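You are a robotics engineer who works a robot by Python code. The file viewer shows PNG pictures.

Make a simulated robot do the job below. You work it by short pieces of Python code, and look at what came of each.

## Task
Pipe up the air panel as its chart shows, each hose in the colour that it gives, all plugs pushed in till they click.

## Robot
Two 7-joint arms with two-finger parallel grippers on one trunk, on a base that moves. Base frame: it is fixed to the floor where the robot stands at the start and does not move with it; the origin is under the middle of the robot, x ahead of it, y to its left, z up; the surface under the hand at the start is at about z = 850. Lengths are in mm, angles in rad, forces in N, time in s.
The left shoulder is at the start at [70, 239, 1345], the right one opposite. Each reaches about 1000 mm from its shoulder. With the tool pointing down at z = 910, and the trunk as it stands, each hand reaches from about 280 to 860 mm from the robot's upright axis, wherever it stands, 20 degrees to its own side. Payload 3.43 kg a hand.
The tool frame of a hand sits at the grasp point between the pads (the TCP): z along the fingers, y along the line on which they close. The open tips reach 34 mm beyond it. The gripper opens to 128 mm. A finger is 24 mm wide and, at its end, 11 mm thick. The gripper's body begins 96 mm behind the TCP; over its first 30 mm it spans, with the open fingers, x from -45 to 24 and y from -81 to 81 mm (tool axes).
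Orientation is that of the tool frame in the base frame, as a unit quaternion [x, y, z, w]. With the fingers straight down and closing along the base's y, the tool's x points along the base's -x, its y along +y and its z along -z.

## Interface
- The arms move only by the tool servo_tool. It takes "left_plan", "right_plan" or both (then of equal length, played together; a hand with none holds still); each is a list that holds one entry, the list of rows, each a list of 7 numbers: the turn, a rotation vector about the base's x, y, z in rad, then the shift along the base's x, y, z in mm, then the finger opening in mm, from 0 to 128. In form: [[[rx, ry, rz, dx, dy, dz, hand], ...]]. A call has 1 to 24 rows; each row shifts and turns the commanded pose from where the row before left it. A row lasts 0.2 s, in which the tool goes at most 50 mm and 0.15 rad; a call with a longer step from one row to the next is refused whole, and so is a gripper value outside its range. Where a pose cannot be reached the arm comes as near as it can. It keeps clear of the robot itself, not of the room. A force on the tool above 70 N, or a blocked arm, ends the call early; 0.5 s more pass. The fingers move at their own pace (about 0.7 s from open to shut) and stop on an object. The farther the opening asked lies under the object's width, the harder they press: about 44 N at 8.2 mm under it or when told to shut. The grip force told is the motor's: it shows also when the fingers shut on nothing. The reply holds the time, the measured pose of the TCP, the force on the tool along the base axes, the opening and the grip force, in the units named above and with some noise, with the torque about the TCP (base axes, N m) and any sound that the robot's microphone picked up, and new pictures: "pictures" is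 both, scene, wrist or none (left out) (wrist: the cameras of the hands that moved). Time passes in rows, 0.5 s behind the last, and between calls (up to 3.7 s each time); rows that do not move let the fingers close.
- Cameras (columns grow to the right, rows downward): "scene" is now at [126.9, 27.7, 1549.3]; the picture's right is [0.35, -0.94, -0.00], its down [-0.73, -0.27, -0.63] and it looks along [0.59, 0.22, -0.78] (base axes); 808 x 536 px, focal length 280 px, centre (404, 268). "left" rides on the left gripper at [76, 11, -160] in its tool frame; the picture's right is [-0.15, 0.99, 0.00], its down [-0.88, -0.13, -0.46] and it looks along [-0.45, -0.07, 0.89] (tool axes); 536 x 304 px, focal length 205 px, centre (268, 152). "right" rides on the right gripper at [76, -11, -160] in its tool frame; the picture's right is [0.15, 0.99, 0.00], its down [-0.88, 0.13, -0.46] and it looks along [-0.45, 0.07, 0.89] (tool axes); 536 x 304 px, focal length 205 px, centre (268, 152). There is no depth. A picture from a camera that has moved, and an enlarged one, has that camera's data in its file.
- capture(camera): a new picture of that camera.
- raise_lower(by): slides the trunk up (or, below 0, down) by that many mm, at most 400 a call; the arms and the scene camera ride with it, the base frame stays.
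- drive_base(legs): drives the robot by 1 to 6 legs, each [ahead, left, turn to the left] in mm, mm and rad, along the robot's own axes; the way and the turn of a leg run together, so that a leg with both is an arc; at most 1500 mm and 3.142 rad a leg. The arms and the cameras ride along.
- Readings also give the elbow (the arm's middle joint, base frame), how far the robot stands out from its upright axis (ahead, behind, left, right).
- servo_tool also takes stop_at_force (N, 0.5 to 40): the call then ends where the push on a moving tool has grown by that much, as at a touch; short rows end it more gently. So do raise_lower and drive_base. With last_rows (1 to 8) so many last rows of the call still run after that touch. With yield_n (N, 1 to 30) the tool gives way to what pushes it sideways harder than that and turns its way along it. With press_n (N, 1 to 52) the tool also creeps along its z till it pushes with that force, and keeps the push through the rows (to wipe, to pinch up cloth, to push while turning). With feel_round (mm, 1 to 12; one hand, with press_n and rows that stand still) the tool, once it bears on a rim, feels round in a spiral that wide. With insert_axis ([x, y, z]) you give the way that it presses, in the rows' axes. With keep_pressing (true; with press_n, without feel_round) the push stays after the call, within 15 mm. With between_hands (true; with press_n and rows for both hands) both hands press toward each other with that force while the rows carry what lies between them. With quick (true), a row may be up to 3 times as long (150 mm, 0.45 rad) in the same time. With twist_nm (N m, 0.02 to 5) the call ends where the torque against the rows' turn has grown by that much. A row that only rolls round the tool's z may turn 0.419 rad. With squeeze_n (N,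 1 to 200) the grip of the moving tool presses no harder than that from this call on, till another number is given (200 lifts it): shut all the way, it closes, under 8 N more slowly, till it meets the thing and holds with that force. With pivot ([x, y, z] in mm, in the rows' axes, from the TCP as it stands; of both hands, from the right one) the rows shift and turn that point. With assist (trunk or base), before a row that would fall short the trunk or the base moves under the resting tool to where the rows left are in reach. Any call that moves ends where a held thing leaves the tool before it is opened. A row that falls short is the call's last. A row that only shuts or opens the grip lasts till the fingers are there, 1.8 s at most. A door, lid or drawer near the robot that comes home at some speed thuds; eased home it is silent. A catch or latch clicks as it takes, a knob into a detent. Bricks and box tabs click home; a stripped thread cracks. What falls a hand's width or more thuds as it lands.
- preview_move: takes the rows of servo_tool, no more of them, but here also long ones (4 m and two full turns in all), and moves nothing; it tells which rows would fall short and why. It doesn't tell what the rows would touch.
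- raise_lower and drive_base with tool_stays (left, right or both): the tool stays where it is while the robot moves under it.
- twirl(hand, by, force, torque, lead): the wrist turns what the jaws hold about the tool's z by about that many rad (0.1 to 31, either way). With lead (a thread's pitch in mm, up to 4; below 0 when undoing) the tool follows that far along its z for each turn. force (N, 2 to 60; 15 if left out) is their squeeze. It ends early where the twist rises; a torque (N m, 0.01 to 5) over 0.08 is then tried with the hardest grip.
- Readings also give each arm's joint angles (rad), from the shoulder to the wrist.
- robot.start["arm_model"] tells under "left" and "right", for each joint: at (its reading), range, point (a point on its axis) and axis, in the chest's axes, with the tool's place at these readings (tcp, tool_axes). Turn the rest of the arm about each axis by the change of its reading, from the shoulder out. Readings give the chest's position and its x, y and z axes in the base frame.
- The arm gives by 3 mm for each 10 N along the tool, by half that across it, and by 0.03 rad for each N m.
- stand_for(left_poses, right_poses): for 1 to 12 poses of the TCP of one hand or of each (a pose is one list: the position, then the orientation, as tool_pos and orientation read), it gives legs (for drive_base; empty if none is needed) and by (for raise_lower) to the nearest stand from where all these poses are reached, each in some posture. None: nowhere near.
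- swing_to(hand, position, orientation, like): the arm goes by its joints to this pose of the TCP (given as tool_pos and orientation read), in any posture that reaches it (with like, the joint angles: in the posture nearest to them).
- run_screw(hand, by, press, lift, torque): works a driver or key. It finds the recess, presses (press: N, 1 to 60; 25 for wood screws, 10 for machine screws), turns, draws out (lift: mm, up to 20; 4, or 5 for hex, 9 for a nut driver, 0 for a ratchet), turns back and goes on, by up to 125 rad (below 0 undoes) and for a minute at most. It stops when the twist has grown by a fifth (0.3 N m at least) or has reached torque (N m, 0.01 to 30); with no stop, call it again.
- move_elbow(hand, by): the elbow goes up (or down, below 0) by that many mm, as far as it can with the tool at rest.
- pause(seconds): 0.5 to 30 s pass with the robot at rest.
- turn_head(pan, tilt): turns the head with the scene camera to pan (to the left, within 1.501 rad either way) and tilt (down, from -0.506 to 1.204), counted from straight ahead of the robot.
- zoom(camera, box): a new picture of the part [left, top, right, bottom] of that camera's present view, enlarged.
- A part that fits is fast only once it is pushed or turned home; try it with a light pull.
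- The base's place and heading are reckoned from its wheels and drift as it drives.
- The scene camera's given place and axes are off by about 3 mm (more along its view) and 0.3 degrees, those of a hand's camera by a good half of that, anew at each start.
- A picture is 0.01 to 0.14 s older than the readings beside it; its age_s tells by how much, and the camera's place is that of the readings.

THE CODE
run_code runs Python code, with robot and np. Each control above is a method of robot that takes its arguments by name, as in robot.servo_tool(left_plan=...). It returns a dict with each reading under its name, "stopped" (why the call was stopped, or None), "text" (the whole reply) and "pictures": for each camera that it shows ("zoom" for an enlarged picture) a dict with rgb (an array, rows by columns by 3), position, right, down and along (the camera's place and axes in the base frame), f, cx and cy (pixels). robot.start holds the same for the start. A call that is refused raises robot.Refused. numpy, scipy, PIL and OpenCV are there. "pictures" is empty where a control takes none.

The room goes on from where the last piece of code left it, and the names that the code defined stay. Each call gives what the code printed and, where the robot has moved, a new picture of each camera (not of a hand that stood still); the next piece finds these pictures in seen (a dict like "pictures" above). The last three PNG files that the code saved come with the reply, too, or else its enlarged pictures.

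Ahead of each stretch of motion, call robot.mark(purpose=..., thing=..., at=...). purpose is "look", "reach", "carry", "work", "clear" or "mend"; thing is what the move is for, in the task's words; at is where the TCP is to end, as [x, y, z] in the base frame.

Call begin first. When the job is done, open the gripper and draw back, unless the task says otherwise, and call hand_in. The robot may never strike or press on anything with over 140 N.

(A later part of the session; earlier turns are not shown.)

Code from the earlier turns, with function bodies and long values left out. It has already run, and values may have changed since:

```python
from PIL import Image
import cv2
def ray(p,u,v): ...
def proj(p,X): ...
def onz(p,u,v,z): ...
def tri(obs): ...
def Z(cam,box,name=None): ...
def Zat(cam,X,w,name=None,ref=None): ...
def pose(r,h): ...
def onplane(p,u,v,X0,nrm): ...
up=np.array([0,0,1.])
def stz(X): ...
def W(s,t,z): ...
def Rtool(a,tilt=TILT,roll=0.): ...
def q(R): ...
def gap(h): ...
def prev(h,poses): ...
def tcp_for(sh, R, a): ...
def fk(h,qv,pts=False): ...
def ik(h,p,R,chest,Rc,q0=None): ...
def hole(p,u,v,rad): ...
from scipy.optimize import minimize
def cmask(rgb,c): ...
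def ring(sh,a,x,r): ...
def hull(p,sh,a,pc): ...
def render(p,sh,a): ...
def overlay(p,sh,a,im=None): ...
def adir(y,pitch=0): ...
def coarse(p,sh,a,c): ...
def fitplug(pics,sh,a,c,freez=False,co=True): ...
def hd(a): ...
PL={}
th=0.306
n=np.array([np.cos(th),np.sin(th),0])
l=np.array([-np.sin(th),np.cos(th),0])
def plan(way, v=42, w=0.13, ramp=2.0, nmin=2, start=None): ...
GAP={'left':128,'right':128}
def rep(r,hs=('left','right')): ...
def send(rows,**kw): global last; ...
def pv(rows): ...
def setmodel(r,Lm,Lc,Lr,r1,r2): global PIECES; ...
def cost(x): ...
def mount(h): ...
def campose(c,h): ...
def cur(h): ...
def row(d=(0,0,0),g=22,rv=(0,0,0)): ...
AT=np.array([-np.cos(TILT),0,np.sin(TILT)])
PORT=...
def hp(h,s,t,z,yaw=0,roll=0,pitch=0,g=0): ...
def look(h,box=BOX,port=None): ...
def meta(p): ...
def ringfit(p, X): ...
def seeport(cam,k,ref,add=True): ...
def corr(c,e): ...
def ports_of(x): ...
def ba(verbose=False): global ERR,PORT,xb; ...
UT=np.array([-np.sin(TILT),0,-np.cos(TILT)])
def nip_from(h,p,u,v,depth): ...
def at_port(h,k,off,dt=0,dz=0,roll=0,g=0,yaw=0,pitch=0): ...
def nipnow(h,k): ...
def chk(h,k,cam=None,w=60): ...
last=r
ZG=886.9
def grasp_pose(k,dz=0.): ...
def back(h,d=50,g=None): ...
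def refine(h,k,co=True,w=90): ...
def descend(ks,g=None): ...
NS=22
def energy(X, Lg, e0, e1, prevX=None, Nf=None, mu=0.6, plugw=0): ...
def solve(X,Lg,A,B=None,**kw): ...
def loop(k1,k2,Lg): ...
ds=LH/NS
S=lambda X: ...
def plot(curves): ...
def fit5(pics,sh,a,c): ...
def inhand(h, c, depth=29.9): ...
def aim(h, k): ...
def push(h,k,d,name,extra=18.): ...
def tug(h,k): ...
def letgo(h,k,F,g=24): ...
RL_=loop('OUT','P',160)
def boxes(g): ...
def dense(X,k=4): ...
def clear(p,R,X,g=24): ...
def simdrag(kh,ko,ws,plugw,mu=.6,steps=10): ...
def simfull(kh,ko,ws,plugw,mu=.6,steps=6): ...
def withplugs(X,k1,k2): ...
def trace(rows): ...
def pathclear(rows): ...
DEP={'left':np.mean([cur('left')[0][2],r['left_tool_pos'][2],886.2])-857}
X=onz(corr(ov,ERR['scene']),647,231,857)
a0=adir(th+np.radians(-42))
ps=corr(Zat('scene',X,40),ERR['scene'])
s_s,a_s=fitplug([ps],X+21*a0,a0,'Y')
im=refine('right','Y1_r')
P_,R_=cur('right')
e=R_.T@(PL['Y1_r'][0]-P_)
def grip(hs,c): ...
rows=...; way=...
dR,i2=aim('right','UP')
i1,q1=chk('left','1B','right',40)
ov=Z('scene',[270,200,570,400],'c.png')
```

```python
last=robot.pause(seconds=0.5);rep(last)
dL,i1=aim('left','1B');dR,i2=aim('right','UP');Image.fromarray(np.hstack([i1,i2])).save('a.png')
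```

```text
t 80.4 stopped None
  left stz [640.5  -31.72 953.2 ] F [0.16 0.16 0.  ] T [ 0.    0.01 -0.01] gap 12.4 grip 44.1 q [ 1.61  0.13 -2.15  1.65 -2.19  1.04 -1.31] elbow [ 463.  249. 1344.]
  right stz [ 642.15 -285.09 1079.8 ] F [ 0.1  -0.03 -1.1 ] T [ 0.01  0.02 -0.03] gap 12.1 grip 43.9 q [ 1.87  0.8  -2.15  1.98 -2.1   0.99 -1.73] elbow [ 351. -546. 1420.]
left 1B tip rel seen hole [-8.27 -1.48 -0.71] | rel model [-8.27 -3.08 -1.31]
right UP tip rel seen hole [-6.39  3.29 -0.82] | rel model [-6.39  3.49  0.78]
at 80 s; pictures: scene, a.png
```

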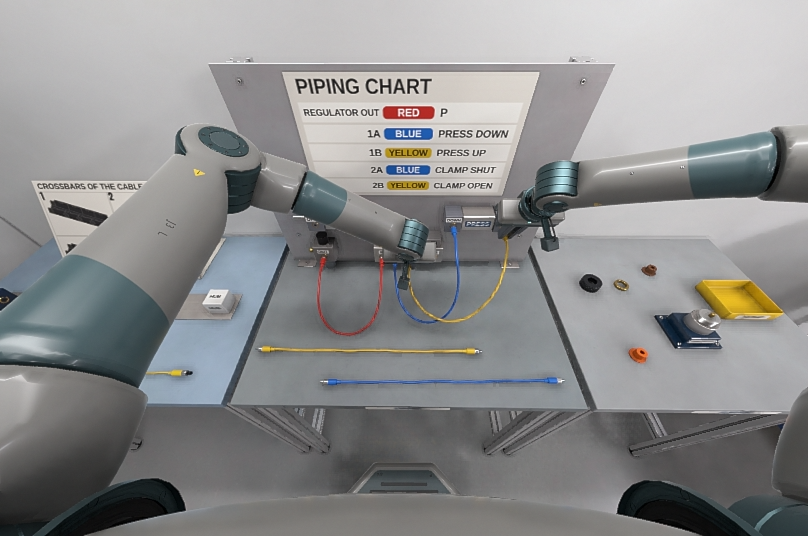

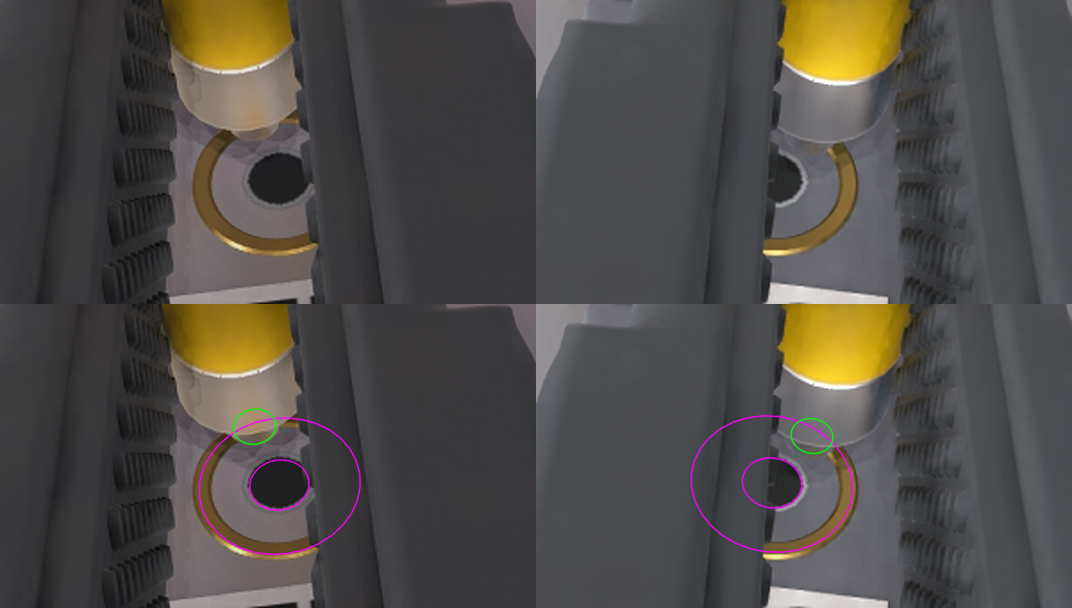

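```python
def do(items,name,g={'left':24,'right':24}):
    ims=[]
    for h,k,d in items:
        if not push(h,k,np.array(d,float),name): ims.append(chk(h,k)[1]['rgb']);print('NO SNAP',k);break
        F,d=tug(h,k)
        if F>2 and d[0]>8: letgo(h,k,F,g[h]);ims.append(chk(h,k)[1]['rgb'])
        else: ims.append(chk(h,k)[1]['rgb']);print('CHECK',k);break
    Image.fromarray(np.hstack(ims)).save('a.png')
do([('left','1B',(-8,-1.3,-.6)),('right','UP',(-6.5,3.0,-.5))],'yellow')
```

```text
t 82.9 stopped None
  left stz [659.74 -30.88 954.8 ] F [-15.96   3.26  -1.  ] T [0.08 0.34 0.13] gap 12.4 grip 44.0 q [ 1.61  0.12 -2.15  1.57 -2.13  1.   -1.4 ] elbow [ 465.  243. 1344.]
  >> left joints allow a turn about the tool's z of: [1.745, -5.236]
  >> heard: snap
left 1B tip rel [10.82 -0.75 -1.52] yaw -0.2 pitch -0.91
t 83.8 stopped None
  left stz [658.81 -31.53 953.9 ] F [ 6.16 -1.74 -3.7 ] T [-0.07 -0.06 -0.08] gap 12.4 grip 44.0 q [ 1.61  0.13 -2.15  1.6  -2.17  1.02 -1.36] elbow [ 467.  251. 1343.]
  >> left joints allow a turn about the tool's z of: [1.92, -5.236]
left 1B tip rel [10.77  0.36 -0.64] yaw -0.23 pitch 0.26
t 84.8 stopped None
  left stz [659.97 -31.16 954.1 ] F [ 0.25  0.13 -0.5 ] T [-0.    0.03 -0.01] gap 24.2 grip 0.2 q [ 1.61  0.13 -2.15  1.59 -2.17  1.01 -1.36] elbow [ 463.  246. 1344.]
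  >> left joints allow a turn about the tool's z of: [1.92, -5.236]
t 87.2 stopped None
  right stz [ 661.68 -288.32 1079.  ] F [-10.96   1.16  -1.2 ] T [0.01 0.35 0.05] gap 12.1 grip 43.9 q [ 1.86  0.78 -2.15  1.9  -2.04  0.96 -1.81] elbow [ 359. -540. 1421.]
  >> right joints allow a turn about the tool's z of: [5.76, -1.396]
  >> heard: snap
right UP tip rel [12.    0.4  -1.72] yaw -0.26 pitch -0.53
t 88.1 stopped None
  right stz [ 658.83 -287.74 1078.8 ] F [ 4.66  1.15 -3.2 ] T [ 0.06 -0.09  0.05] gap 12.1 grip 43.9 q [ 1.88  0.78 -2.16  1.93 -2.07  0.96 -1.77] elbow [ 355. -543. 1421.]
  >> right joints allow a turn about the tool's z of: [5.76, -1.396]
right UP tip rel [12.29 -0.9  -1.93] yaw -0.16 pitch 0.56
t 89.3 stopped None
  right stz [ 659.03 -290.74 1080.  ] F [-0.66 -0.42 -0.1 ] T [ 0.01 -0.03  0.01] gap 24.2 grip 0.1 q [ 1.88  0.78 -2.17  1.91 -2.05  0.95 -1.79] elbow [ 356. -542. 1420.]
  >> right joints allow a turn about the tool's z of: [5.76, -1.396]
at 89 s; pictures: scene, right, left, a.png
```

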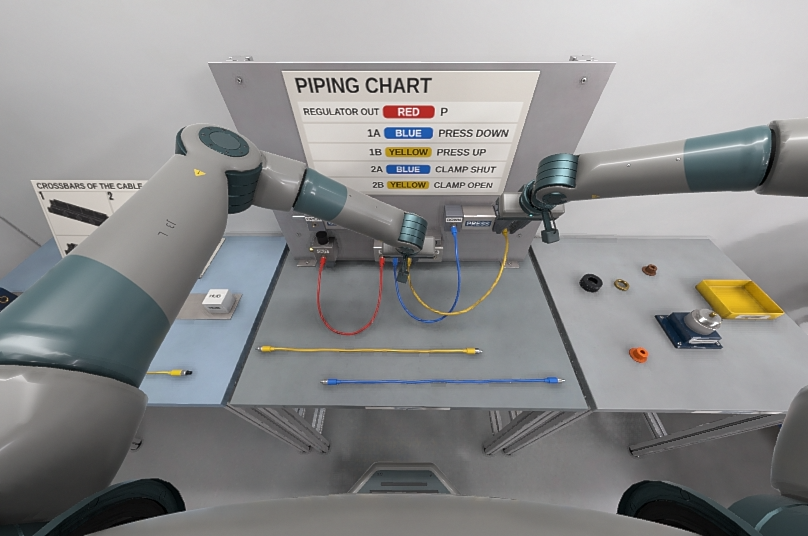

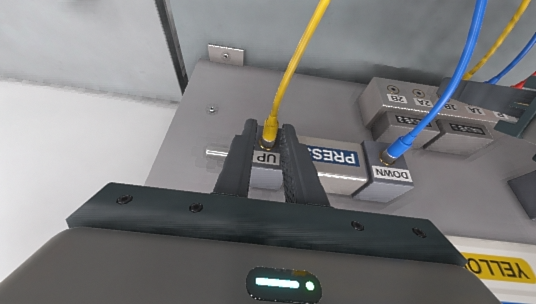

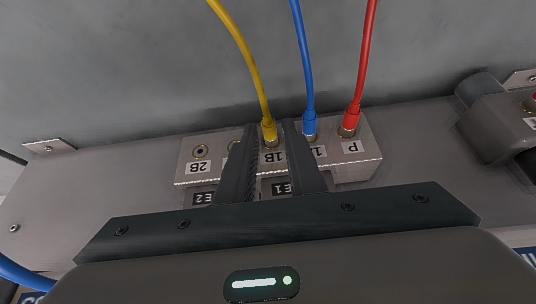

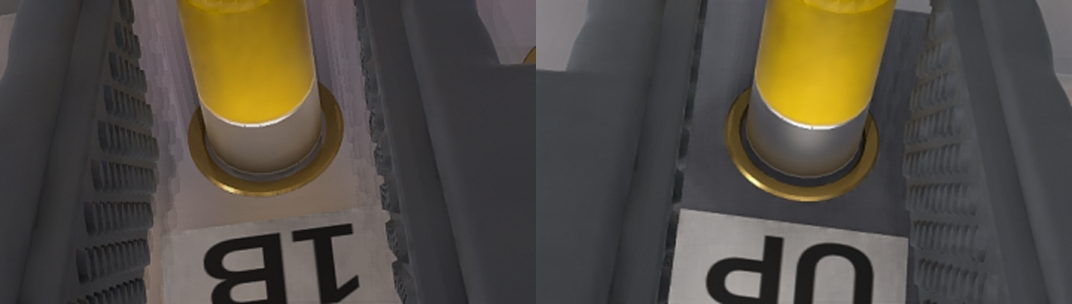

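```python
def solve_multi(specs,Xs,Lg=160):
    # loops with mutual contact
    ends=[]
    for (k1,k2),X in zip(specs,Xs):
        X[0]=PORT[k1]-42*n;X[-1]=PORT[k2]-42*n;ends.append((X[0]+ds*n,X[-1]+ds*n))
    m=len(Xs);K=5;u=np.linspace(0,NS,K*NS+1);Wm=np.maximum(0,1-np.abs(u[:,None]-np.arange(NS+1)[None]))
    def f(x):
        x=x.reshape(m,NS-1,3);E=0;Gs=[]
        for i in range(m):
            Xs[i][1:-1]=x[i];e,G=energy(Xs[i],Lg,*ends[i]);E+=e;Gs.append(G)
        Ds=[Wm@X for X in Xs]
        for i in range(m):
            for j in range(i):
                d=Ds[i][:,None]-Ds[j][None];r_=np.linalg.norm(d,axis=2);pen=np.maximum(8-r_,0)
                if pen.any():
                    E+=.5*40*(pen**2).sum();g_=-(40*pen/np.maximum(r_,1e-6))[...,None]*d;Gs[i]+=Wm.T@g_.sum(1);Gs[j]-=Wm.T@g_.sum(0)
        return E,np.array([G[1:-1] for G in Gs]).ravel()
    x=np.array([X[1:-1] for X in Xs]).ravel()
    for it in range(60):
        x=minimize(f,x,jac=True,method='L-BFGS-B',bounds=list(zip(x-1.5,x+1.5)),options=dict(maxiter=60,ftol=1e-14)).x
    f(x);return Xs
YL=loop('1B','UP',400)
BL2,YL2=solve_multi([('1A','DOWN'),('1B','UP')],[loop('1A','DOWN',130),YL.copy()])
ov=corr(Z('scene',[300,215,540,375]),ERR['scene']);im=ov['rgb'].copy()
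for X in (BL2,YL2,RL_): cv2.polylines(im,[np.round(proj(ov,X)).astype(np.int32)],False,(0,255,0),1,cv2.LINE_AA);print(stz(X[np.argmin(X@n)]))
Image.fromarray(im).save('a.png')
LOOPS={'blue1':withplugs(BL2,'1A','DOWN'),'red':withplugs(RL_,'OUT','P'),'yel1':withplugs(YL2,'1B','UP')}
for k in ['Y2_l','Y2_r']: print(k,{a:clear(*grasp_pose(k),X,28) for a,X in LOOPS.items()})
way={'left':[back('left',45),hp('left',570,130,1000,35,g=28),hp('left',455,320,945,76,g=28),(*grasp_pose('Y2_l',40),28)],
     'right':[back('right',45),hp('right',520,-290,1090,-35,g=28),hp('right',415,-235,985,-78,g=28),(grasp_pose('Y2_r',45)[0]-8*n,grasp_pose('Y2_r')[1],28)]}
rows=plan(way,v=40,w=.13);pathclear(rows);ok=pv(rows)
```

```text
[ 483.24 -115.43  906.67]
[ 483.08 -170.01  949.24]
[467.17 140.78 852.61]
Y2_l {'blue1': 217, 'red': 92, 'yel1': 245}
Y2_r {'blue1': 30, 'red': 137, 'yel1': 28}
left blue1 [16, 34, 45, 59, 68, 92, 99, 99, 99, 99, 99, 99, 99, 99, 99, 99]
left red [55, 63, 64, 61, 70, 76, 94, 99, 99, 89, 80, 85, 99, 99, 99, 99]
left yel1 [9, 31, 43, 55, 81, 99, 99, 99, 99, 99, 99, 99, 99, 99, 99, 99]
right blue1 [99, 99, 99, 99, 99, 99, 99, 99, 99, 99, 99, 97, 85, 66, 53, 48]
right red [99, 99, 99, 99, 99, 99, 99, 99, 99, 99, 99, 99, 99, 99, 99, 99]
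right yel1 [7, 31, 35, 41, 53, 65, 75, 80, 81, 77, 70, 62, 54, 45, 38, 36]
16 rows: every row is in reach
at 89 s; pictures: scene, a.png
```

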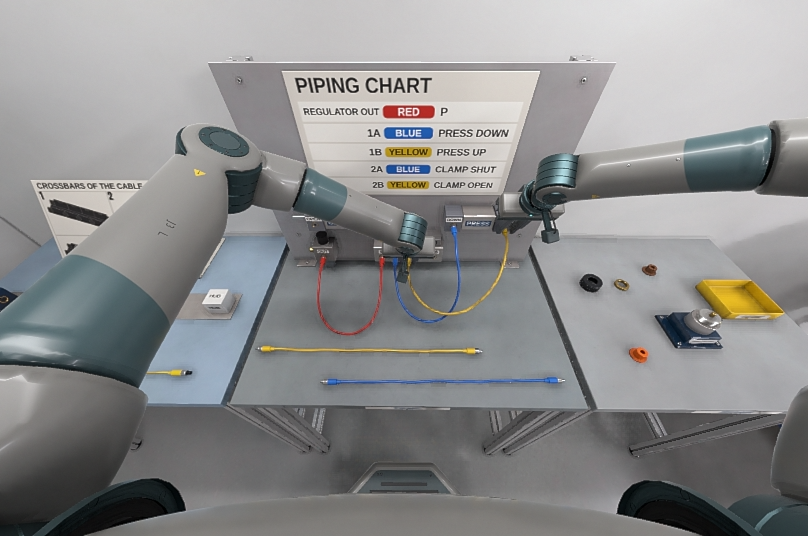

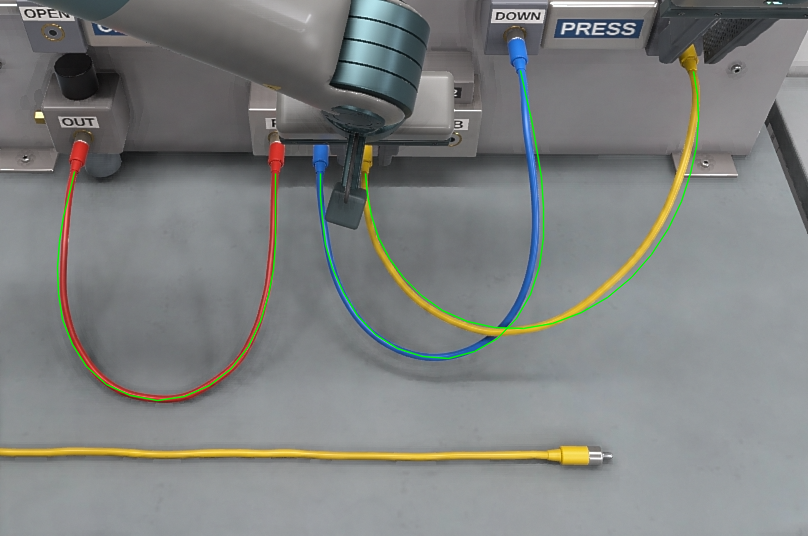

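```python
robot.mark(purpose='reach',thing='both plugs of the second yellow hose',at=list(map(float,grasp_pose('Y2_l')[0])))
r=send(rows)
def take(kl,kr):
    o=[refine('left',kl),refine('right',kr)]
    descend({'left':kl,'right':kr});ok=True
    for h,k in (('left',kl),('right',kr)):
        o.append(refine(h,k));P_,R_=cur(h);e=R_.T@(PL[k][0]-P_);zz=(P_[2]+last[h+'_tool_pos'][2])/2;print(h,e,e@AT,zz,(R_.T@PL[k][1]))
        ok&=abs(e[1])<3 and abs(e@AT-33.5)<3 and abs(zz-ZG)<1.6
    Image.fromarray(np.vstack([np.hstack(o[:2]),np.hstack(o[2:])])).save('a.png');return ok
if not r['stopped']: print(take('Y2_l','Y2_r'))
```

```text
t 93.8 stopped None
  left stz [419.87 329.84 926.  ] F [-0.29  0.09 -0.3 ] T [ 0.    0.   -0.02] gap 28.3 grip 0.0 q [ 1.53  0.76 -2.19  2.13 -2.03  1.57 -0.07] elbow [ 360.  493. 1313.]
  right stz [ 409.64 -181.54  931.3 ] F [-0.98 -0.11  0.4 ] T [ 0.04  0.01 -0.02] gap 28.3 grip 0.1 q [ 1.49  0.3  -2.1   2.03 -1.78  1.63  0.24] elbow [ 458. -358. 1294.]
  >> left joints allow a turn about the tool's z of: [2.967, -3.316]
  >> right joints allow a turn about the tool's z of: [2.793, -3.142]
Y2_l [417.78 364.27 857.  ] 89.9 was [420.59 363.53 857.  ] 90.0
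Y2_r [ 420.95 -217.63  857.  ] -90.2 was [ 420.28 -213.96  857.  ] -90.0
t 95.4 stopped None
  left stz [419.69 329.27 886.7 ] F [0.24 0.76 2.3 ] T [ 0.05 -0.03  0.02] gap 28.3 grip 0.1 q [ 1.45  0.73 -2.2   2.07 -2.08  1.54 -0.06] elbow [ 366.  485. 1282.]
  right stz [ 421.37 -181.26  888.8 ] F [ 0.28  0.23 -0.2 ] T [-0.   -0.01 -0.03] gap 28.3 grip 0.1 q [ 1.43  0.28 -2.14  1.94 -1.84  1.59  0.21] elbow [ 453. -352. 1265.]
  >> left joints allow a turn about the tool's z of: [2.967, -3.316]
  >> right joints allow a turn about the tool's z of: [2.967, -3.142]
left z 886.8 plug in tool [-14.3    1.11  42.77]
right z 888.7 plug in tool [-15.18  -1.57  45.53]
Y2_l [417.91 364.3  857.  ] 90.0 was [418.98 364.27 857.  ] 89.9
left [-14.33   0.98  42.79] 33.803030559863124 886.7693284751219 [-0.87 -0.    0.5 ]
Y2_r [ 421.4  -217.21  857.  ] -90.1 was [ 419.65 -217.63  857.  ] -90.2
right [-14.8   -1.12  45.32] 35.48006835699178 888.7318047454322 [-0.86  0.    0.5 ]
False
at 95 s; pictures: scene, right, left, a.png
```

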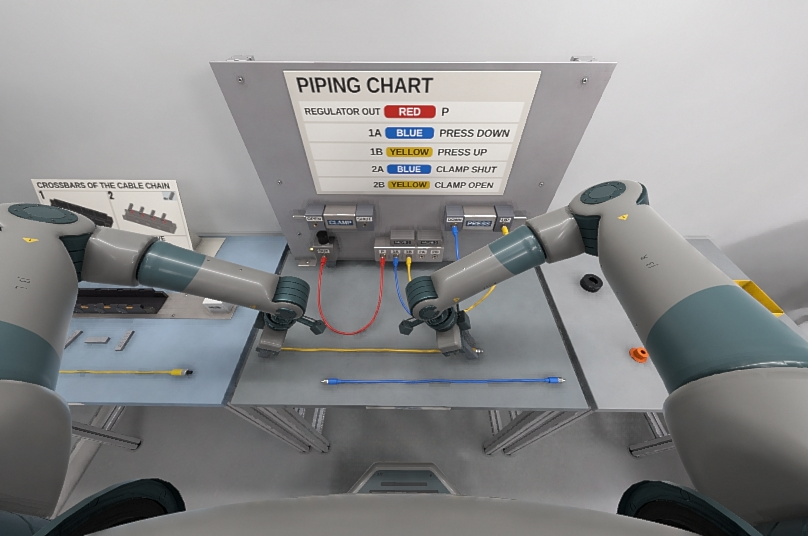

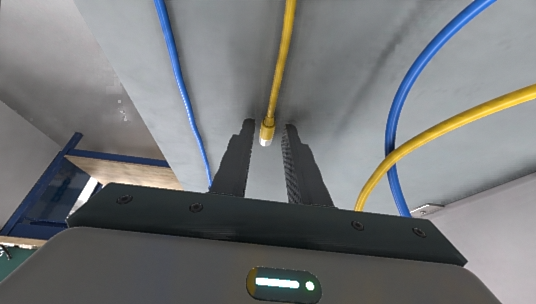

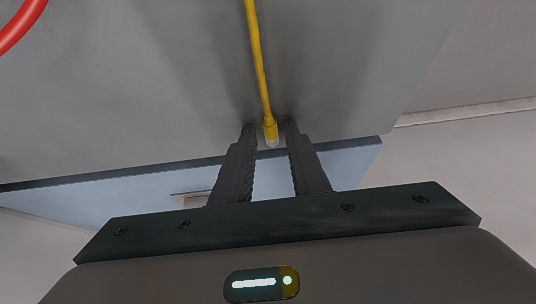

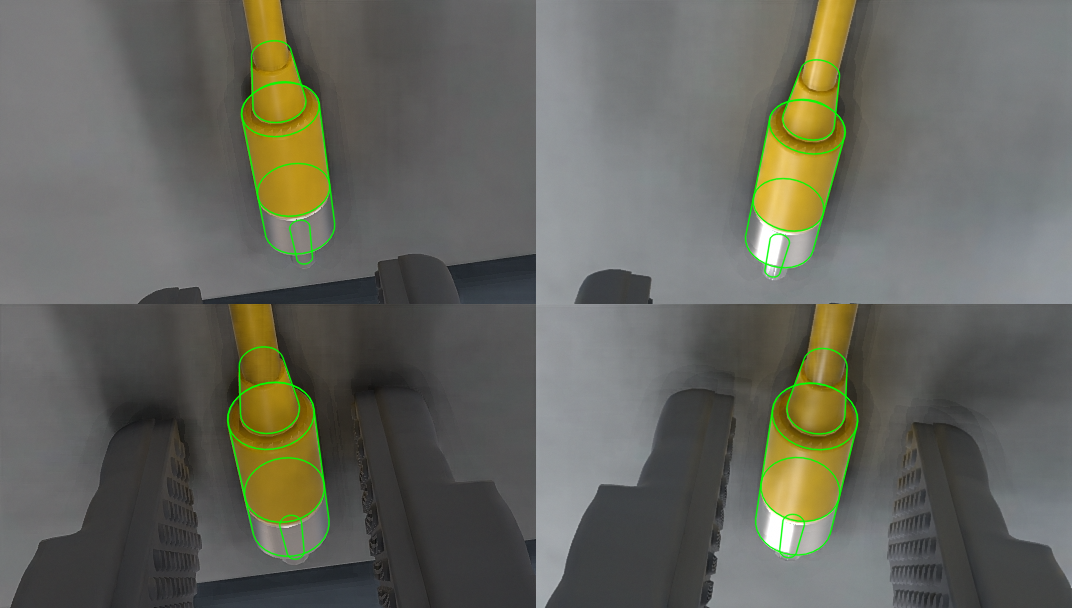

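```python
Rr_=cur('right')[1];Rl_=cur('left')[1]
r=send({'left':[row(1.2*up+.8*Rl_[:,1],28)],'right':[row(-1.9*up+1.5*PL['Y2_r'][1]-1.1*Rr_[:,1],28)]})
o=grip(['left','right'],'Y');print(DEP)
DEP['left']=29.3;o[0]=inhand('left','Y',DEP['left'])
Image.fromarray(np.hstack(o)).save('a.png')
for ro in (0,-15,-20,-25,-30,15):
    for off in (25,6,-11):
        p,R,_=at_port('right','2B',off,roll=ro);print(ro,off,'lean t',(-R[:,2]@l).round(2),{a:clear(p,R,X,24) for a,X in LOOPS.items()})
```

```text
t 96.1 stopped None
  left stz [419.03 330.52 884.7 ] F [-0.53 -0.36  0.3 ] T [-0.02  0.02  0.  ] gap 28.3 grip 0.0 q [ 1.45  0.73 -2.2   2.07 -2.08  1.54 -0.06] elbow [ 366.  485. 1282.]
  right stz [ 419.76 -181.06  886.  ] F [ 0.19 -0.06  0.6 ] T [ 0.01  0.02 -0.01] gap 28.3 grip 0.0 q [ 1.43  0.28 -2.14  1.94 -1.84  1.58  0.21] elbow [ 450. -352. 1267.]
  >> left joints allow a turn about the tool's z of: [2.967, -3.316]
  >> right joints allow a turn about the tool's z of: [2.967, -3.142]
t 96.6 stopped None
  left stz [418.87 330.99 884.8 ] F [-0.5  -0.58  0.  ] T [-0.04 -0.01 -0.01] gap 12.3 grip 44.4 q [ 1.45  0.73 -2.2   2.07 -2.08  1.54 -0.06] elbow [ 367.  485. 1282.]
  right stz [ 419.89 -181.31  885.9 ] F [0.65 0.74 1.3 ] T [ 0.01 -0.04  0.02] gap 12.6 grip 43.5 q [ 1.43  0.29 -2.14  1.94 -1.84  1.58  0.21] elbow [ 451. -354. 1264.]
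  >> left joints allow a turn about the tool's z of: [2.967, -3.316]
  >> right joints allow a turn about the tool's z of: [2.967, -3.142]
left [886.79 884.7  886.63 884.8  886.9 ]
left in hand [-1.96 -0.11 -0.09] NIP [-20.88   0.98  45.5 ] axial 40.8
right [887.01 886.   887.19 885.9  886.9 ]
right in hand [ 1.21  0.39 -0.15] NIP [-23.31   1.4   47.64] axial 44.0
{'left': np.float64(28.964544328183706), 'right': np.float64(29.599823517376876)}
left in hand [-1.52 -0.12 -0.03] NIP [-21.1    1.03  46.01] axial 41.3
0 25 lean t -0.0 {'blue1': 11, 'red': 130, 'yel1': 49}
0 6 lean t -0.0 {'blue1': 1, 'red': 130, 'yel1': 52}
0 -11 lean t -0.0 {'blue1': -7, 'red': 130, 'yel1': 53}
-15 25 lean t 0.22 {'blue1': 27, 'red': 122, 'yel1': 41}
-15 6 lean t 0.22 {'blue1': 19, 'red': 118, 'yel1': 44}
-15 -11 lean t 0.22 {'blue1': 12, 'red': 114, 'yel1': 45}
-20 25 lean t 0.3 {'blue1': 36, 'red': 112, 'yel1': 39}
-20 6 lean t 0.3 {'blue1': 28, 'red': 108, 'yel1': 42}
-20 -11 lean t 0.3 {'blue1': 22, 'red': 104, 'yel1': 43}
-25 25 lean t 0.37 {'blue1': 44, 'red': 102, 'yel1': 36}
-25 6 lean t 0.37 {'blue1': 37, 'red': 98, 'yel1': 39}
-25 -11 lean t 0.37 {'blue1': 32, 'red': 94, 'yel1': 40}
-30 25 lean t 0.43 {'blue1': 53, 'red': 92, 'yel1': 33}
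-30 6 lean t 0.43 {'blue1': 47, 'red': 88, 'yel1': 36}
-30 -11 lean t 0.43 {'blue1': 42, 'red': 84, 'yel1': 37}
15 25 lean t -0.22 {'blue1': -8, 'red': 133, 'yel1': 52}
15 6 lean t -0.22 {'blue1': -7, 'red': 134, 'yel1': 54}
15 -11 lean t -0.22 {'blue1': -14, 'red': 134, 'yel1': 54}
at 97 s; pictures: scene, right, left, a.png
```

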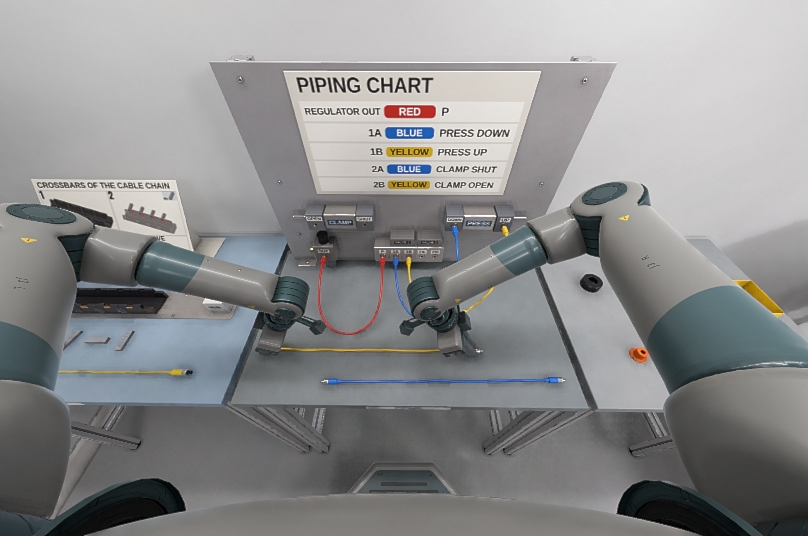

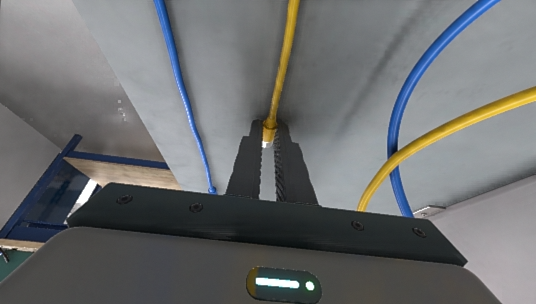

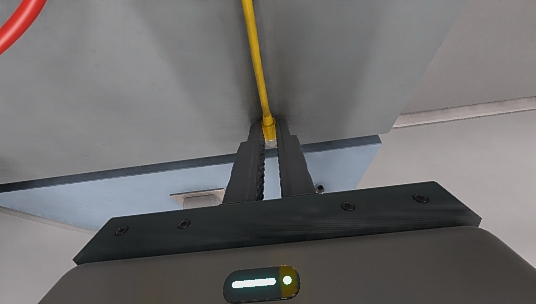

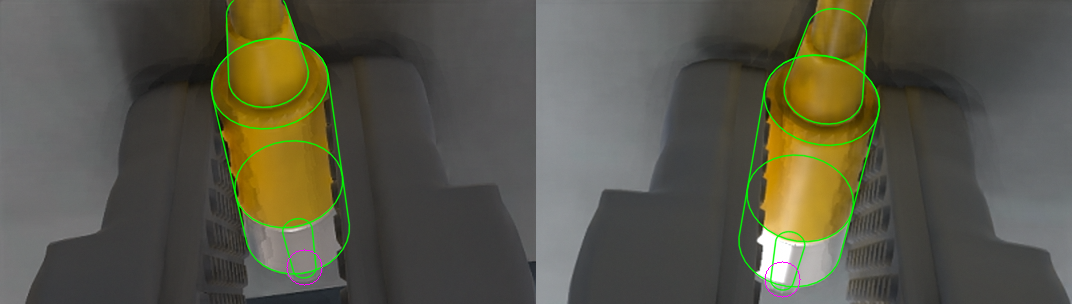

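```python
way={'left':[hp('left',420,338,945,82),hp('left',490,272,1055,43),hp('left',610,235,1062,6),at_port('left','OPEN',30,dz=2),at_port('left','OPEN',6)],
     'right':[hp('right',402,-198,945,-82),hp('right',470,-110,1045,-43,roll=-6),hp('right',605,-92,995,-6,roll=-18),at_port('right','2B',30,dz=10,dt=3,roll=-20),at_port('right','2B',6,roll=-20)]}
rows=plan(way,v=33,w=.115,ramp=3);pathclear(rows)
if pv(rows) and len(rows['left'])<=24:
    robot.mark(purpose='carry',thing='yellow hose to CLAMP OPEN and 2B',at=list(map(float,way['left'][-1][0])))
    r=send(rows)
    dL,i1=aim('left','OPEN');dR,i2=aim('right','2B');Image.fromarray(np.hstack([i1,i2])).save('a.png')
    ov=Z('scene',[270,200,570,400],'c.png')
```

```text
left blue1 [99, 99, 99, 99, 99, 99, 99, 99, 99, 99, 99, 99, 99, 99, 99, 99, 99, 99, 99, 99, 99]
left red [96, 99, 99, 99, 99, 99, 99, 99, 99, 99, 99, 99, 99, 99, 99, 99, 99, 99, 99, 99, 99]
left yel1 [99, 99, 99, 99, 99, 99, 99, 99, 99, 99, 99, 99, 99, 99, 99, 99, 99, 99, 99, 99, 99]
right blue1 [35, 53, 70, 81, 85, 87, 90, 97, 99, 99, 99, 88, 73, 60, 54, 58, 57, 58, 43, 31, 28]
right red [99, 99, 99, 99, 99, 99, 99, 99, 99, 99, 99, 99, 99, 99, 99, 99, 99, 99, 99, 99, 99]
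right yel1 [34, 51, 60, 68, 69, 71, 81, 96, 99, 99, 99, 99, 97, 91, 83, 75, 64, 56, 52, 53, 54]
21 rows: every row is in reach
t 101.4 stopped None
  left stz [ 643.67  226.62 1078.3 ] F [ 0.13  0.07 -0.2 ] T [ 0.02 -0.03  0.04] gap 12.3 grip 44.0 q [ 1.89  0.73 -2.18  1.96 -2.08  0.97 -1.71] elbow [ 357.  488. 1428.]
  right stz [ 637.09 -102.27  952.2 ] F [-0.26  0.19 -0.6 ] T [-0.    0.02 -0.05] gap 12.6 grip 45.0 q [ 1.65  0.15 -2.23  1.69 -2.14  1.29 -1.44] elbow [ 470. -297. 1354.]
  >> left joints allow a turn about the tool's z of: [1.396, -5.76]
  >> right joints allow a turn about the tool's z of: [5.061, -1.745]
left OPEN tip rel seen hole [-6.56 -0.23  0.44] | rel model [-6.56 -0.83  0.04]
right 2B tip rel seen hole [-8.55 -2.15 -0.26] | rel model [-8.55 -3.15 -0.66]
at 101 s; pictures: scene, right, left, a.png, c.png
```

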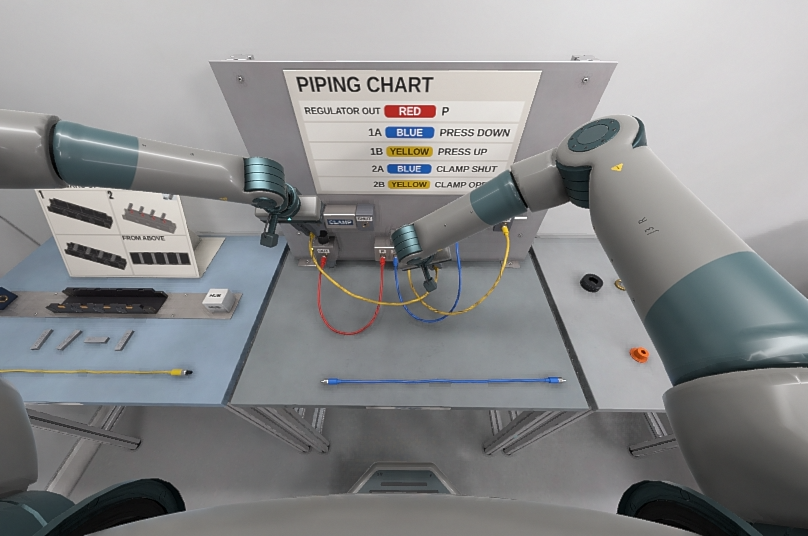

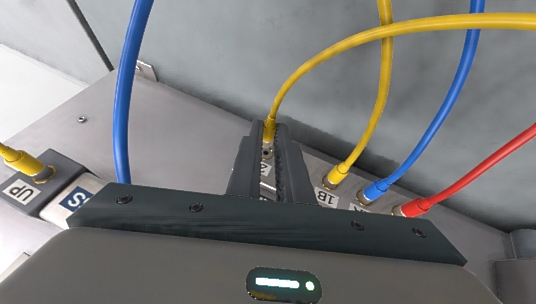

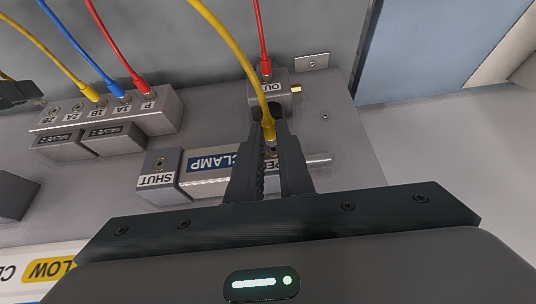

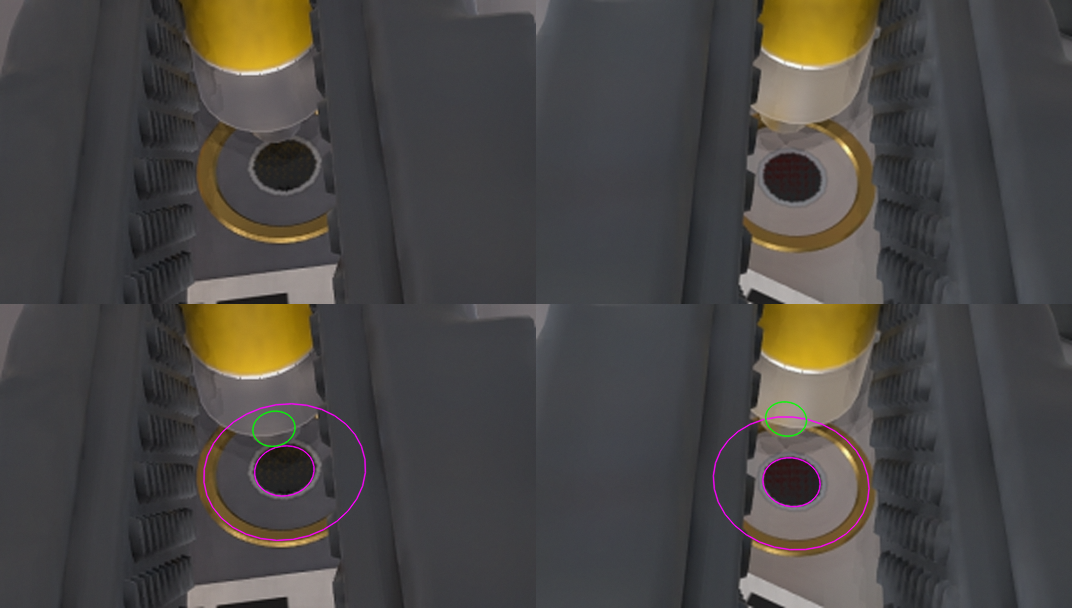

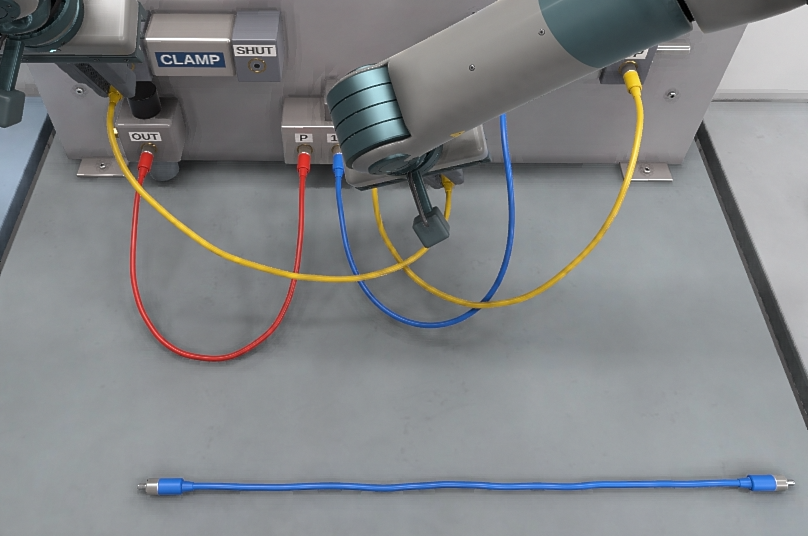

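```python
o=[inhand('left','Y',DEP['left']),inhand('right','Y',DEP['right'])]
i1,q1=chk('right','2B','left',40);Image.fromarray(np.vstack([np.hstack(o),np.hstack([i1,q1['rgb']])])).save('b.png')
dL,i1=aim('left','OPEN');dR,i2=aim('right','2B')
```

```text
left in hand [-1.53 -0.12  0.18] NIP [-21.09   1.3   46.01] axial 41.3
right in hand [ 1.29  0.48 -0.28] NIP [-23.38   1.34  47.68] axial 44.1
left OPEN tip rel seen hole [-6.57  0.03  0.44] | rel model [-6.57 -0.57  0.04]
right 2B tip rel seen hole [-8.47 -2.21 -0.24] | rel model [-8.47 -3.21 -0.64]
at 101 s; pictures: b.png
```

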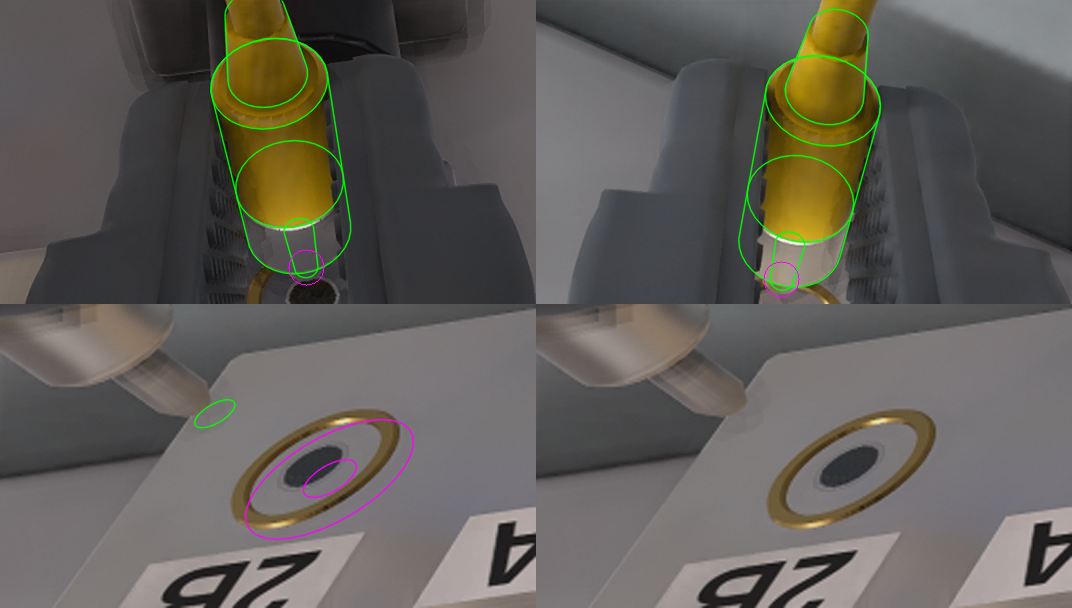

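```python
do([('right','2B',(-8.7,-2.0,-.3)),('left','OPEN',(-6.5,-.1,.4))],'yellow')
```

```text
t 104.0 stopped None
  right stz [ 659.1  -100.31  953.2 ] F [-14.85  -2.86   1.3 ] T [-0.1   0.29 -0.28] gap 12.6 grip 44.3 q [ 1.64  0.14 -2.22  1.59 -2.1   1.26 -1.52] elbow [ 469. -292. 1345.]
  >> right joints allow a turn about the tool's z of: [5.236, -1.571]
  >> heard: snap
right 2B tip rel [11.29  0.03 -2.34] yaw -0.37 pitch -0.67
t 105.1 stopped None
  right stz [ 658.75 -100.41  951.5 ] F [ 5.   -0.43 -5.2 ] T [ 0.05  0.   -0.04] gap 12.6 grip 44.3 q [ 1.64  0.14 -2.23  1.63 -2.13  1.26 -1.49] elbow [ 467. -297. 1348.]
  >> right joints allow a turn about the tool's z of: [5.236, -1.571]
right 2B tip rel [12.41 -1.04 -1.54] yaw 0.02 pitch 0.2
t 106.1 stopped None
  right stz [657.92 -99.73 953.2 ] F [-0.2   0.38  0.1 ] T [ 0.01 -0.01  0.03] gap 24.2 grip 0.1 q [ 1.64  0.14 -2.23  1.62 -2.12  1.26 -1.5 ] elbow [ 468. -293. 1350.]
  >> right joints allow a turn about the tool's z of: [5.236, -1.571]
t 108.5 stopped None
  left stz [ 661.45  226.14 1078.8 ] F [-14.47   3.31   3.8 ] T [0.08 0.27 0.09] gap 12.3 grip 43.9 q [ 1.88  0.7  -2.17  1.88 -2.02  0.95 -1.77] elbow [ 364.  475. 1429.]
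  >> left joints allow a turn about the tool's z of: [1.396, -5.76]
  >> heard: snap
left OPEN tip rel [ 9.9  -0.38  0.37] yaw 0.29 pitch -0.48
t 109.3 stopped None
  left stz [ 660.34  226.29 1077.3 ] F [3.03 2.29 0.7 ] T [ 0.08 -0.11  0.07] gap 12.3 grip 43.8 q [ 1.88  0.72 -2.17  1.91 -2.06  0.96 -1.74] elbow [ 365.  480. 1426.]
  >> left joints allow a turn about the tool's z of: [1.396, -5.76]
left OPEN tip rel [ 9.67 -0.01  0.5 ] yaw 0.39 pitch 0.42
t 110.4 stopped None
  left stz [ 659.1   226.68 1079.6 ] F [-1.13 -0.27  0.1 ] T [-0.02 -0.   -0.01] gap 24.0 grip 0.1 q [ 1.88  0.72 -2.17  1.9  -2.05  0.96 -1.76] elbow [ 364.  481. 1428.]
  >> left joints allow a turn about the tool's z of: [1.396, -5.76]
at 110 s; pictures: scene, right, left, a.png
```

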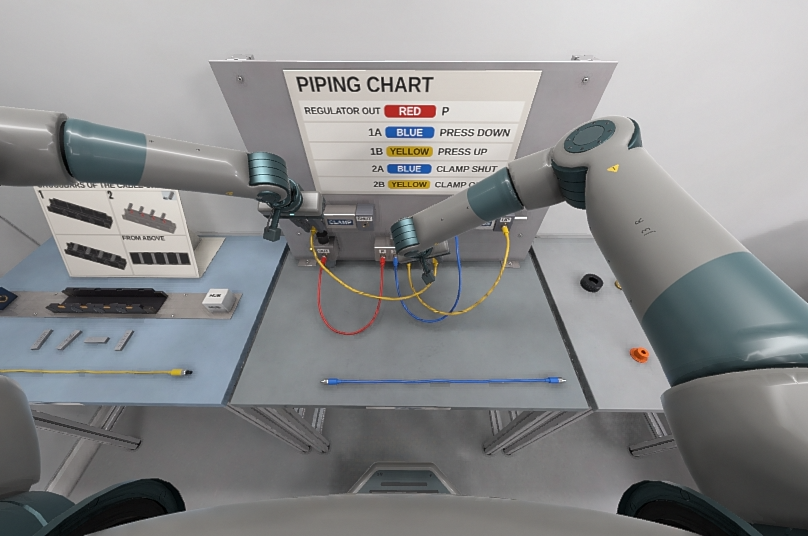

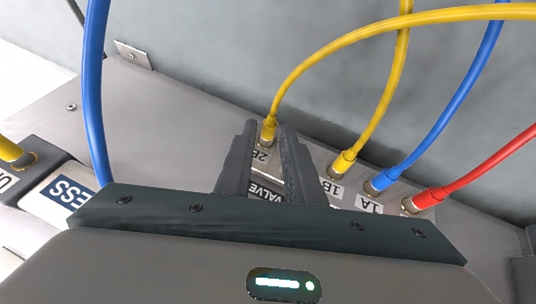

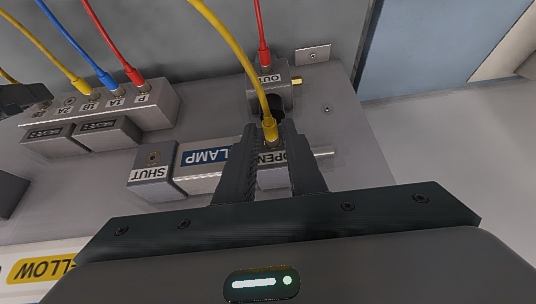

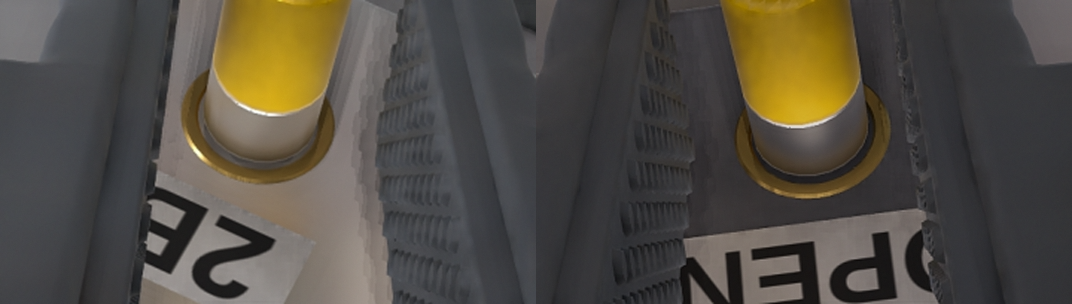

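```python
Y2L=loop('2B','OPEN',400)
BL3,YL3,Y2L=solve_multi([('1A','DOWN'),('1B','UP'),('2B','OPEN')],[BL2.copy(),YL2.copy(),Y2L])
ov=corr(Z('scene',[290,215,530,375]),ERR['scene']);im=ov['rgb'].copy()
for X in (BL3,YL3,Y2L,RL_): cv2.polylines(im,[np.round(proj(ov,X)).astype(np.int32)],False,(0,255,0),1,cv2.LINE_AA);print(stz(X[np.argmin(X@n)]))
Image.fromarray(im).save('a.png')
LOOPS={'blue1':withplugs(BL3,'1A','DOWN'),'red':withplugs(RL_,'OUT','P'),'yel1':withplugs(YL3,'1B','UP'),'yel2':withplugs(Y2L,'2B','OPEN')}
ref=robot.capture(camera='scene')['pictures']['scene']
for k in ['B2_l','B2_r']:
    sh,a=PL[k];p=corr(Zat('scene',sh-20*a,50,ref=ref),ERR['scene']);PL[k]=fitplug([p],sh,a,k[0]);print(k,stz(PL[k][0]),round(hd(PL[k][1]),1))
def back(h,d=50,g=None):
    p,R=cur(h);return (p+d*(0.92*(R@UT)-0.38*n),R,GAP[h] if g is None else g)
way={'left':[back('left',45),hp('left',540,215,1080,22,g=26),hp('left',420,190,1000,60,g=28),(*grasp_pose('B2_l',40),28)],
     'right':[back('right',50),hp('right',535,-105,1055,-18,roll=-10,g=26),hp('right',410,-300,1020,-58,g=28),(*grasp_pose('B2_r',40),28)]}
rows=plan(way,v=42,w=.13);pathclear(rows);ok=pv(rows)
```

```text
[ 484.75 -116.9   904.72]
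[ 483.89 -170.52  946.65]
[516.47  72.37 947.14]
[467.17 140.78 852.61]
B2_l [337.27 175.28 857.  ] 90.9
B2_r [ 346.94 -402.35  857.  ] -89.1
left blue1 [99, 99, 99, 99, 99, 99, 99, 99, 99, 99, 99, 99, 99, 99, 99, 99, 99]
left red [99, 99, 99, 99, 99, 99, 99, 99, 99, 99, 99, 99, 99, 99, 99, 99, 99]
left yel1 [99, 99, 99, 99, 99, 99, 99, 99, 99, 99, 99, 99, 99, 99, 99, 99, 99]
left yel2 [8, 31, 36, 43, 55, 67, 72, 76, 78, 82, 88, 99, 99, 99, 99, 99, 99]
right blue1 [32, 49, 39, 35, 49, 71, 82, 82, 83, 99, 99, 99, 99, 99, 99, 99, 99]
right red [99, 99, 99, 99, 99, 99, 99, 99, 99, 99, 99, 99, 99, 99, 99, 99, 99]
right yel1 [43, 49, 67, 93, 99, 99, 99, 99, 89, 77, 86, 99, 99, 99, 99, 99, 99]
right yel2 [9, 32, 58, 83, 99, 99, 99, 99, 99, 99, 99, 99, 99, 99, 99, 99, 99]
17 rows: every row is in reach
at 110 s; pictures: scene, a.png
```

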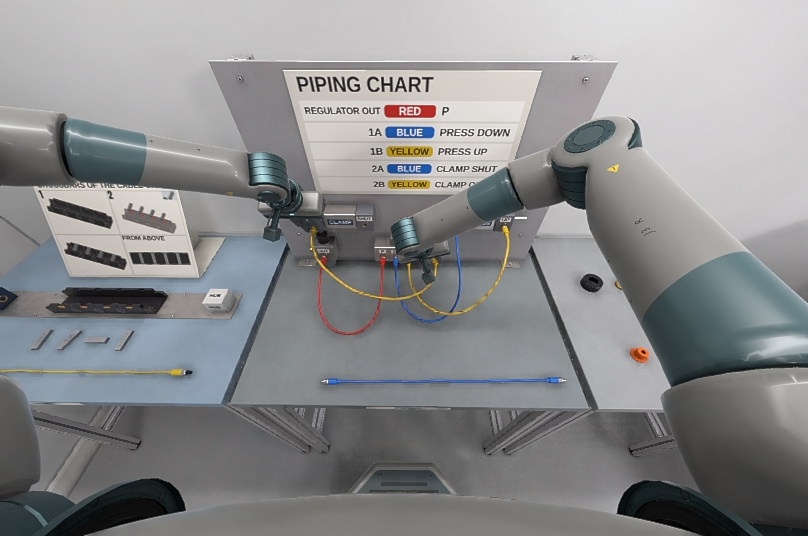

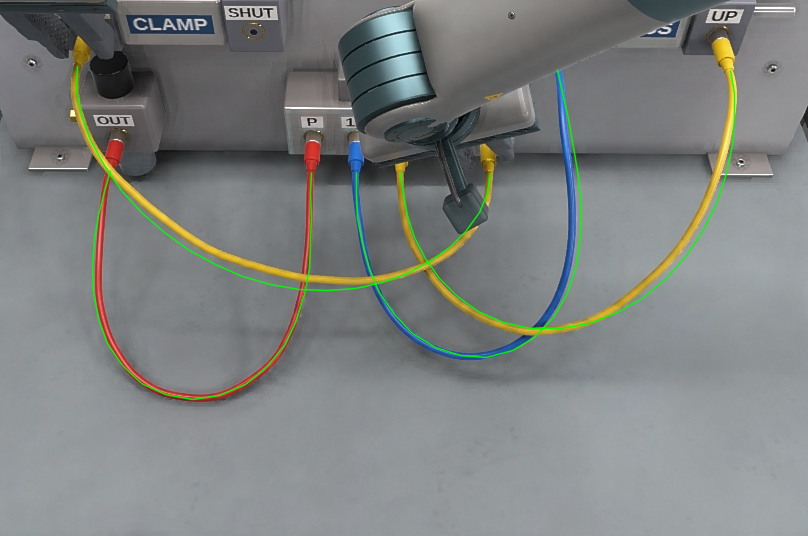

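```python
robot.mark(purpose='reach',thing='both plugs of the last blue hose',at=list(map(float,grasp_pose('B2_l')[0])))
r=send(rows)
if not r['stopped']: print(take('B2_l','B2_r'))
```

```text
t 115.1 stopped None
  left stz [337.97 139.99 927.  ] F [-0.35 -0.1  -0.4 ] T [0.   0.01 0.  ] gap 28.3 grip 0.1 q [ 1.42  0.29 -2.09  2.2  -1.82  1.7   0.45] elbow [ 445.  315. 1263.]
  right stz [ 344.57 -366.95  925.7 ] F [ 0.22  0.04 -0.2 ] T [ 0.02  0.   -0.04] gap 27.4 grip 0.0 q [ 1.5   0.78 -2.26  2.35 -2.1   1.63  0.14] elbow [ 366. -540. 1298.]
  >> left joints allow a turn about the tool's z of: [3.491, -2.618]
  >> right joints allow a turn about the tool's z of: [3.142, -3.142]
B2_l [333.43 175.01 857.  ] 90.9 was [337.27 175.28 857.  ] 90.9
B2_r [ 348.89 -405.4   857.  ] -89.0 was [ 346.94 -402.35  857.  ] -89.1
t 116.7 stopped None
  left stz [338.45 143.82 886.1 ] F [-0.19  0.06  3.1 ] T [0.02 0.07 0.01] gap 28.3 grip 0.1 q [ 1.35  0.28 -2.14  2.13 -1.91  1.66  0.42] elbow [ 437.  314. 1234.]
  right stz [ 347.58 -373.35  886.2 ] F [ 0.17 -0.47 -0.5 ] T [-0.03 -0.    0.04] gap 27.4 grip 0.1 q [ 1.39  0.78 -2.24  2.27 -2.19  1.61  0.12] elbow [ 357. -545. 1271.]
  >> left joints allow a turn about the tool's z of: [3.491, -2.618]
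  >> right joints allow a turn about the tool's z of: [3.142, -3.142]
left z 886.7 plug in tool [-12.11   2.31  41.3 ]
right z 886.9 plug in tool [-12.63  -1.15  41.74]
B2_l [334.42 175.12 857.  ] 91.1 was [334.63 175.03 857.  ] 90.9
left [-12.19   1.32  41.35] 31.23034853808231 886.4084189090364 [-0.87  0.    0.5 ]
B2_r [ 348.52 -405.59  857.  ] -89.1 was [ 347.59 -405.42  857.  ] -89.0
right [-12.78  -1.52  41.83] 31.98729757474719 886.5334914062826 [-0.87 -0.    0.5 ]
True
at 117 s; pictures: scene, right, left, a.png
```

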